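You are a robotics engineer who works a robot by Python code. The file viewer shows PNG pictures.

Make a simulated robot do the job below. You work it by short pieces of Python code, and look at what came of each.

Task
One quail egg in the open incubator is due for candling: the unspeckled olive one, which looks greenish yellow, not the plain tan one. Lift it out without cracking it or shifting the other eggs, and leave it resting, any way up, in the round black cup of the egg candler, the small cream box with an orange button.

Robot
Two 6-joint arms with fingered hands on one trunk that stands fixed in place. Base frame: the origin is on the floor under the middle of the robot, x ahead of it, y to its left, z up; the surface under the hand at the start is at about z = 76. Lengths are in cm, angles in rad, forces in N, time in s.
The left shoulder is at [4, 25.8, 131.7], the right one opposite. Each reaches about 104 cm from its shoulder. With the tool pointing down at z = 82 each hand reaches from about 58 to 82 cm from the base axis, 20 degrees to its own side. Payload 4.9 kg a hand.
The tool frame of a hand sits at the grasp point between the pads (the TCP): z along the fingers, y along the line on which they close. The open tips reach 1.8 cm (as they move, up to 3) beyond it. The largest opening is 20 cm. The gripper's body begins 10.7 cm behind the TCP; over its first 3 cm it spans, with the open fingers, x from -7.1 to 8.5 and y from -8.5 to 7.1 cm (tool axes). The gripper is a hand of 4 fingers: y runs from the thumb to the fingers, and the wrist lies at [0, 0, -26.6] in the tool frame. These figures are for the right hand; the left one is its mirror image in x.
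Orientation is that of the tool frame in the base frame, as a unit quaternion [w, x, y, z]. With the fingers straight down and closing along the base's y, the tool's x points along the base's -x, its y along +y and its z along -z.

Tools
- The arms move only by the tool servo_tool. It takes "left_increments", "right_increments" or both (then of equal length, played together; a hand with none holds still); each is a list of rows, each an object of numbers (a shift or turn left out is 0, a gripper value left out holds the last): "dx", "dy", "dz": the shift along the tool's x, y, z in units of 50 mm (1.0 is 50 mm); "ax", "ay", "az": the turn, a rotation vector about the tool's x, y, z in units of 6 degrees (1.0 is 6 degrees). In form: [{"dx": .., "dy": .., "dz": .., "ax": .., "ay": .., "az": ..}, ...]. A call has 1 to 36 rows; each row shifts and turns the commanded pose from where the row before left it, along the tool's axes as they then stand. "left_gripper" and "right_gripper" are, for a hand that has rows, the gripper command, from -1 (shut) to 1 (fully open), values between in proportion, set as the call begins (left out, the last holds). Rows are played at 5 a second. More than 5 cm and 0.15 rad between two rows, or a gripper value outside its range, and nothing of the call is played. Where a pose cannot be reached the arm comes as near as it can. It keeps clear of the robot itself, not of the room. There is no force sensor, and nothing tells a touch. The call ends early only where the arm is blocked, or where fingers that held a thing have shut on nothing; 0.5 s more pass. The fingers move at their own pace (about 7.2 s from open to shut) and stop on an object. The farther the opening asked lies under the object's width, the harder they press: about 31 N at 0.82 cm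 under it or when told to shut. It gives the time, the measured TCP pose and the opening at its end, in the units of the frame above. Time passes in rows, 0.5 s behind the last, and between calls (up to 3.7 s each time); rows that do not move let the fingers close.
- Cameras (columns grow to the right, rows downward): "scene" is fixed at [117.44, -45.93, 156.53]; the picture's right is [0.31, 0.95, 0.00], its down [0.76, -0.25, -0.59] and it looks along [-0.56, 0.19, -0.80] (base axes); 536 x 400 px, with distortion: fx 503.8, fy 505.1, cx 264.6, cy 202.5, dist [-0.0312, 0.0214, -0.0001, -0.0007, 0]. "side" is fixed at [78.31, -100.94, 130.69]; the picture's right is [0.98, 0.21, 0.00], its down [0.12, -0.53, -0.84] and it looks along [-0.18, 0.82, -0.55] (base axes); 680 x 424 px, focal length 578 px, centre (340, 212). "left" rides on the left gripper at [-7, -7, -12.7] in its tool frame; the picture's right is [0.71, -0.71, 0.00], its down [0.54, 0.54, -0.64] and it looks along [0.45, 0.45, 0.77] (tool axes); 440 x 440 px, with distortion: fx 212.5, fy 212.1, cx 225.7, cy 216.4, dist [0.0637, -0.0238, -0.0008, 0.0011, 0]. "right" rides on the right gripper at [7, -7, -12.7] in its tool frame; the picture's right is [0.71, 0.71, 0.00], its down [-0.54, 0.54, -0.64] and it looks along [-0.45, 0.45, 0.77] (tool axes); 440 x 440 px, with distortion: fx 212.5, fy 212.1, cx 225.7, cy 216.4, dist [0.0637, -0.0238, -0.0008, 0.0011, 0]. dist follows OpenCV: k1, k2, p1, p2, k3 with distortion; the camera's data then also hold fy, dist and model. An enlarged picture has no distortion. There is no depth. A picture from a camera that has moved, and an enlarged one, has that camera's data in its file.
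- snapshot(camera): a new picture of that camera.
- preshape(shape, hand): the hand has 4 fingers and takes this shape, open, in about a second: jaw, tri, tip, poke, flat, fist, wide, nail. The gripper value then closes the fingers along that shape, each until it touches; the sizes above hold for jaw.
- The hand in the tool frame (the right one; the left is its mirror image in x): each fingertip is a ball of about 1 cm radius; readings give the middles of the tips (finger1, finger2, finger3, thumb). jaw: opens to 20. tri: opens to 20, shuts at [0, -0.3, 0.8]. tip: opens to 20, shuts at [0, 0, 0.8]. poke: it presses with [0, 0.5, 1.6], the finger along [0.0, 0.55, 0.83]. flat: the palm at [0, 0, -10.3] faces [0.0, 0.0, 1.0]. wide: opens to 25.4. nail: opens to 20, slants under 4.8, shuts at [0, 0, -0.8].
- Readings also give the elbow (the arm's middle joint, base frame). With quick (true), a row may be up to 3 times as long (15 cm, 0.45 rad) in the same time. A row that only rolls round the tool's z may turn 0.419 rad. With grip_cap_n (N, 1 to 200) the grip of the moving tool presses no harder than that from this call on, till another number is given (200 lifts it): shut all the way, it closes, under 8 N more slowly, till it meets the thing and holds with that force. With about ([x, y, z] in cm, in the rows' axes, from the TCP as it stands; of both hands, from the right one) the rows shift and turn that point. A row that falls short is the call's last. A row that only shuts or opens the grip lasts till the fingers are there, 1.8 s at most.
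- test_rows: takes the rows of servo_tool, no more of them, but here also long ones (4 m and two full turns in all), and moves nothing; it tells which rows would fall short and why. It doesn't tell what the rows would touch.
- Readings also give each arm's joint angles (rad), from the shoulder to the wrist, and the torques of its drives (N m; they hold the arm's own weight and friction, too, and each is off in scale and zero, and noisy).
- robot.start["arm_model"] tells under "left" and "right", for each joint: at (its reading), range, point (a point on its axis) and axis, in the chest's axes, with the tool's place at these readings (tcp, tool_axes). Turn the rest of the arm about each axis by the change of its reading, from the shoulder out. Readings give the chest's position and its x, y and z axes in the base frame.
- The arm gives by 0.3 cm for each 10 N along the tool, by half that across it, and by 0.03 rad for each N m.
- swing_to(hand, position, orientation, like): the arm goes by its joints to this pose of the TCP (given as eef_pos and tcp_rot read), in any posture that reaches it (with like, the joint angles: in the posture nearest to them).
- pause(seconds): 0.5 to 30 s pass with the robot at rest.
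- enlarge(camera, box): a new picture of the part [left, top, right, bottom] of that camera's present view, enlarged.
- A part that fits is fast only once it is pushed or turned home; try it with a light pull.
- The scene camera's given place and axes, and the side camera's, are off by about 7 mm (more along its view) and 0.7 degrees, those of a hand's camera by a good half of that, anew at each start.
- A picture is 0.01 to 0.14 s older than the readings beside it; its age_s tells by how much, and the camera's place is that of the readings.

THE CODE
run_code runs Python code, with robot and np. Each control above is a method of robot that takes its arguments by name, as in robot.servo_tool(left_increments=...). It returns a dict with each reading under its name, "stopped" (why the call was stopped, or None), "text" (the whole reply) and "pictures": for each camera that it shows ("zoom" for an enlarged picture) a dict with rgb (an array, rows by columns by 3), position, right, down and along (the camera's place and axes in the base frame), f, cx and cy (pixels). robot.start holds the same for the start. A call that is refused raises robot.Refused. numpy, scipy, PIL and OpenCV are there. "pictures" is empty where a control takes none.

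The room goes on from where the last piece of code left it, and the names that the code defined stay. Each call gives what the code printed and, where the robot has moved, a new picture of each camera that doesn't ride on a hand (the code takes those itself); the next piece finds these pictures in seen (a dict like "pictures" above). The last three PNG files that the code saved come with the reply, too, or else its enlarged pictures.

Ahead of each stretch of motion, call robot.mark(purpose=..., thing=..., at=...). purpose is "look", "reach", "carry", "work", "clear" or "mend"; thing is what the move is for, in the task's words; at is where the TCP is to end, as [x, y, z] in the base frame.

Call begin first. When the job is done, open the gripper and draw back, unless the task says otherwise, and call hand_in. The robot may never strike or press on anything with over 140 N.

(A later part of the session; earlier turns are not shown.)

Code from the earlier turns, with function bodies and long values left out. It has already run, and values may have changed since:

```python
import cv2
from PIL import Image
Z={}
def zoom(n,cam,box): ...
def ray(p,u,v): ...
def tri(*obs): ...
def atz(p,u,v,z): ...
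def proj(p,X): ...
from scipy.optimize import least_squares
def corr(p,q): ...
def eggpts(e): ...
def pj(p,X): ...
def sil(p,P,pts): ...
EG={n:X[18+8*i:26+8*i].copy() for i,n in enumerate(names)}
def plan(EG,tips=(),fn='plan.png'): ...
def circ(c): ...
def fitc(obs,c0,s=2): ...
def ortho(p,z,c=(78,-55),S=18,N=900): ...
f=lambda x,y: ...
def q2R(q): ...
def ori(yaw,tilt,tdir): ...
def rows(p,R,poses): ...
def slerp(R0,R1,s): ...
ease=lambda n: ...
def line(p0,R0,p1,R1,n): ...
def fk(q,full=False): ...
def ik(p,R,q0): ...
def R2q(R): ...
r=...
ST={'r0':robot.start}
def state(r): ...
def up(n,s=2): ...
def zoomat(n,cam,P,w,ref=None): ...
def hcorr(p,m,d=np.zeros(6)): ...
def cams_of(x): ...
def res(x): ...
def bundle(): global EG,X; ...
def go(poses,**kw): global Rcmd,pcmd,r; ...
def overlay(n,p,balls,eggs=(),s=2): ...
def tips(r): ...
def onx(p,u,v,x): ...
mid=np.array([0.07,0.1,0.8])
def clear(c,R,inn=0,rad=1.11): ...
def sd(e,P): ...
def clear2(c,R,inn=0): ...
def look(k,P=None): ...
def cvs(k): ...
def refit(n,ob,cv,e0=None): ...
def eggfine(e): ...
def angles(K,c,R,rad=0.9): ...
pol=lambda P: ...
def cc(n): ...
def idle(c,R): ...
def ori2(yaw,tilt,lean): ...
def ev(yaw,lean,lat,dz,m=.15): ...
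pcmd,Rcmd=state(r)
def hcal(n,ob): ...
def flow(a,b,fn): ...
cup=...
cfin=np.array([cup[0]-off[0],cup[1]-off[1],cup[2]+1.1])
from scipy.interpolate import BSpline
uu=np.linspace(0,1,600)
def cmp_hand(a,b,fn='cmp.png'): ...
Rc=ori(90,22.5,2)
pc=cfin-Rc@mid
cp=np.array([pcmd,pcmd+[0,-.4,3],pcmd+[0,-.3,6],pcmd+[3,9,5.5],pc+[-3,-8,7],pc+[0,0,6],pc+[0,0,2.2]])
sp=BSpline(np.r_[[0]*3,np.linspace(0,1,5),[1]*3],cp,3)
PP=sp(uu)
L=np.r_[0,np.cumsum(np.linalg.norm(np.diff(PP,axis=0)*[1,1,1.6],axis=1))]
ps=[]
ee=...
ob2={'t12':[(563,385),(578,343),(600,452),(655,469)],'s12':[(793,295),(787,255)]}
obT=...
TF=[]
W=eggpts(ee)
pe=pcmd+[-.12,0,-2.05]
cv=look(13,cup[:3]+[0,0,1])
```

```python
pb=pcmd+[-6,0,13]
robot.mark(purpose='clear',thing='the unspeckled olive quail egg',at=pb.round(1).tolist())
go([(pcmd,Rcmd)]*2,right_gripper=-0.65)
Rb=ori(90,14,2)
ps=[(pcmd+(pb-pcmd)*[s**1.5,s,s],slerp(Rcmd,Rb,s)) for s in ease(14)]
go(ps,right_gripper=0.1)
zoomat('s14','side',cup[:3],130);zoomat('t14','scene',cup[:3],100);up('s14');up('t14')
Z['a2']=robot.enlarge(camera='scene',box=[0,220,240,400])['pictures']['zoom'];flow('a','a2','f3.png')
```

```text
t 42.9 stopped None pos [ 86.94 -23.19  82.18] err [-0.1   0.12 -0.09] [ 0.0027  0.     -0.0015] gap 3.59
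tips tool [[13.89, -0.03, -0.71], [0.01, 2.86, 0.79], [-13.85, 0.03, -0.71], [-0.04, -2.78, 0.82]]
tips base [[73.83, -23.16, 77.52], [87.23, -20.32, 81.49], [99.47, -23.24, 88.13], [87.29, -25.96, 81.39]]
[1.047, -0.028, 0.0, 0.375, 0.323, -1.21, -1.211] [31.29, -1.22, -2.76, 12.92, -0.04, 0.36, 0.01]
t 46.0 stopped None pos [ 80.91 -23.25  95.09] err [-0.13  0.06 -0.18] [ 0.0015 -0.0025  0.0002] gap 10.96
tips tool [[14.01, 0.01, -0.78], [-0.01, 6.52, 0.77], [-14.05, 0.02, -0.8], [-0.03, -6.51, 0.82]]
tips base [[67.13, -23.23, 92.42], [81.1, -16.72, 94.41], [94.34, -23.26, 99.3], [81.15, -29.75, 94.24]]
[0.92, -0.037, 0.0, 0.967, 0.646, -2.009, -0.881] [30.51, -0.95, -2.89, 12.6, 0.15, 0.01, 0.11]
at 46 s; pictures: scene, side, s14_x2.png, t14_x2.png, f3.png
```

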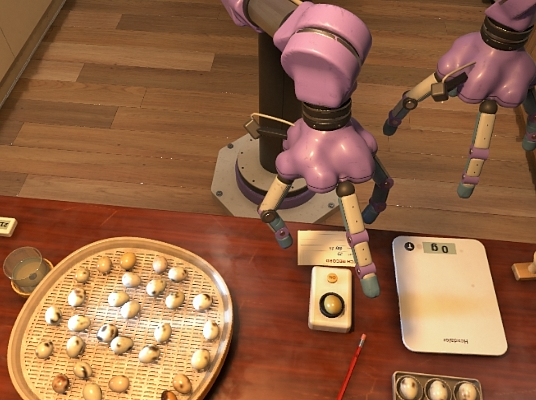

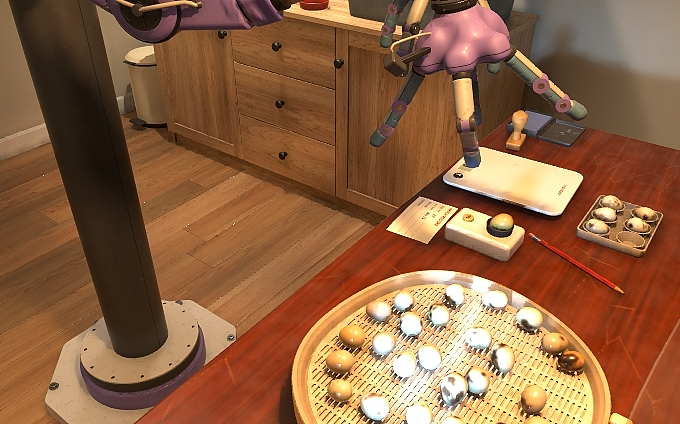

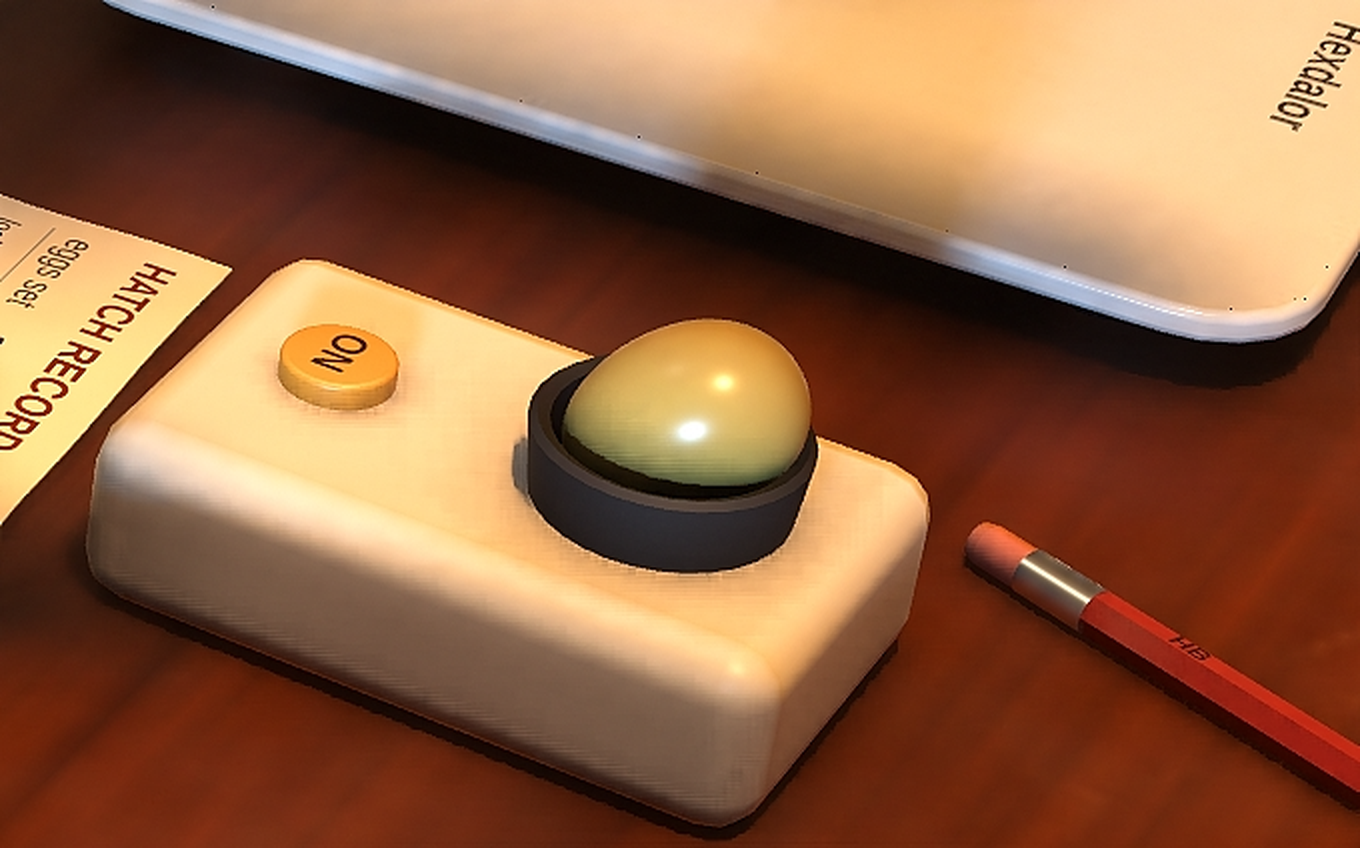

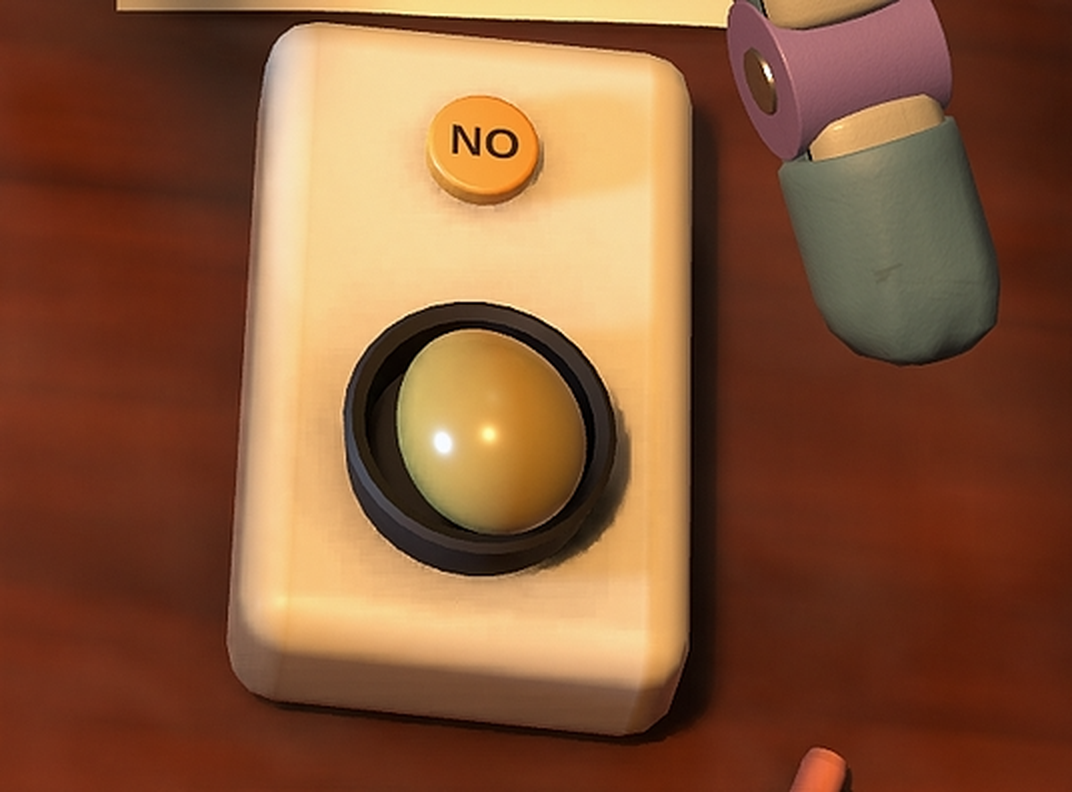

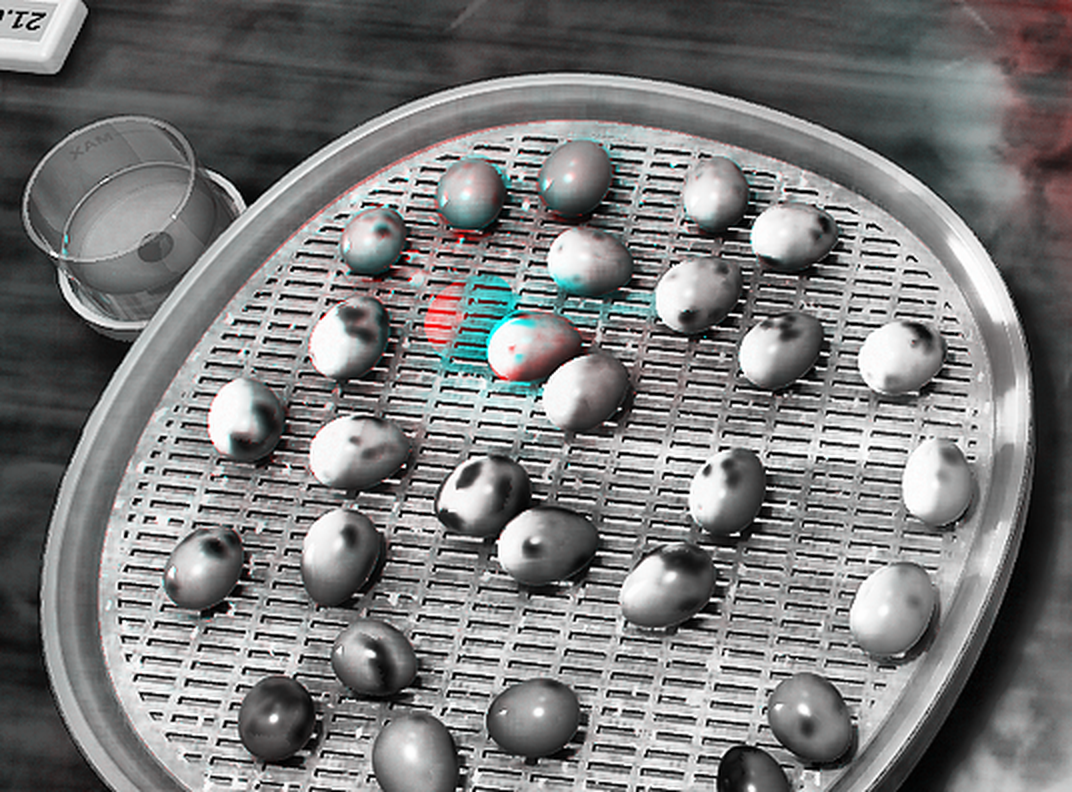

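Request:
hand_in()

```text
Handed in.
```

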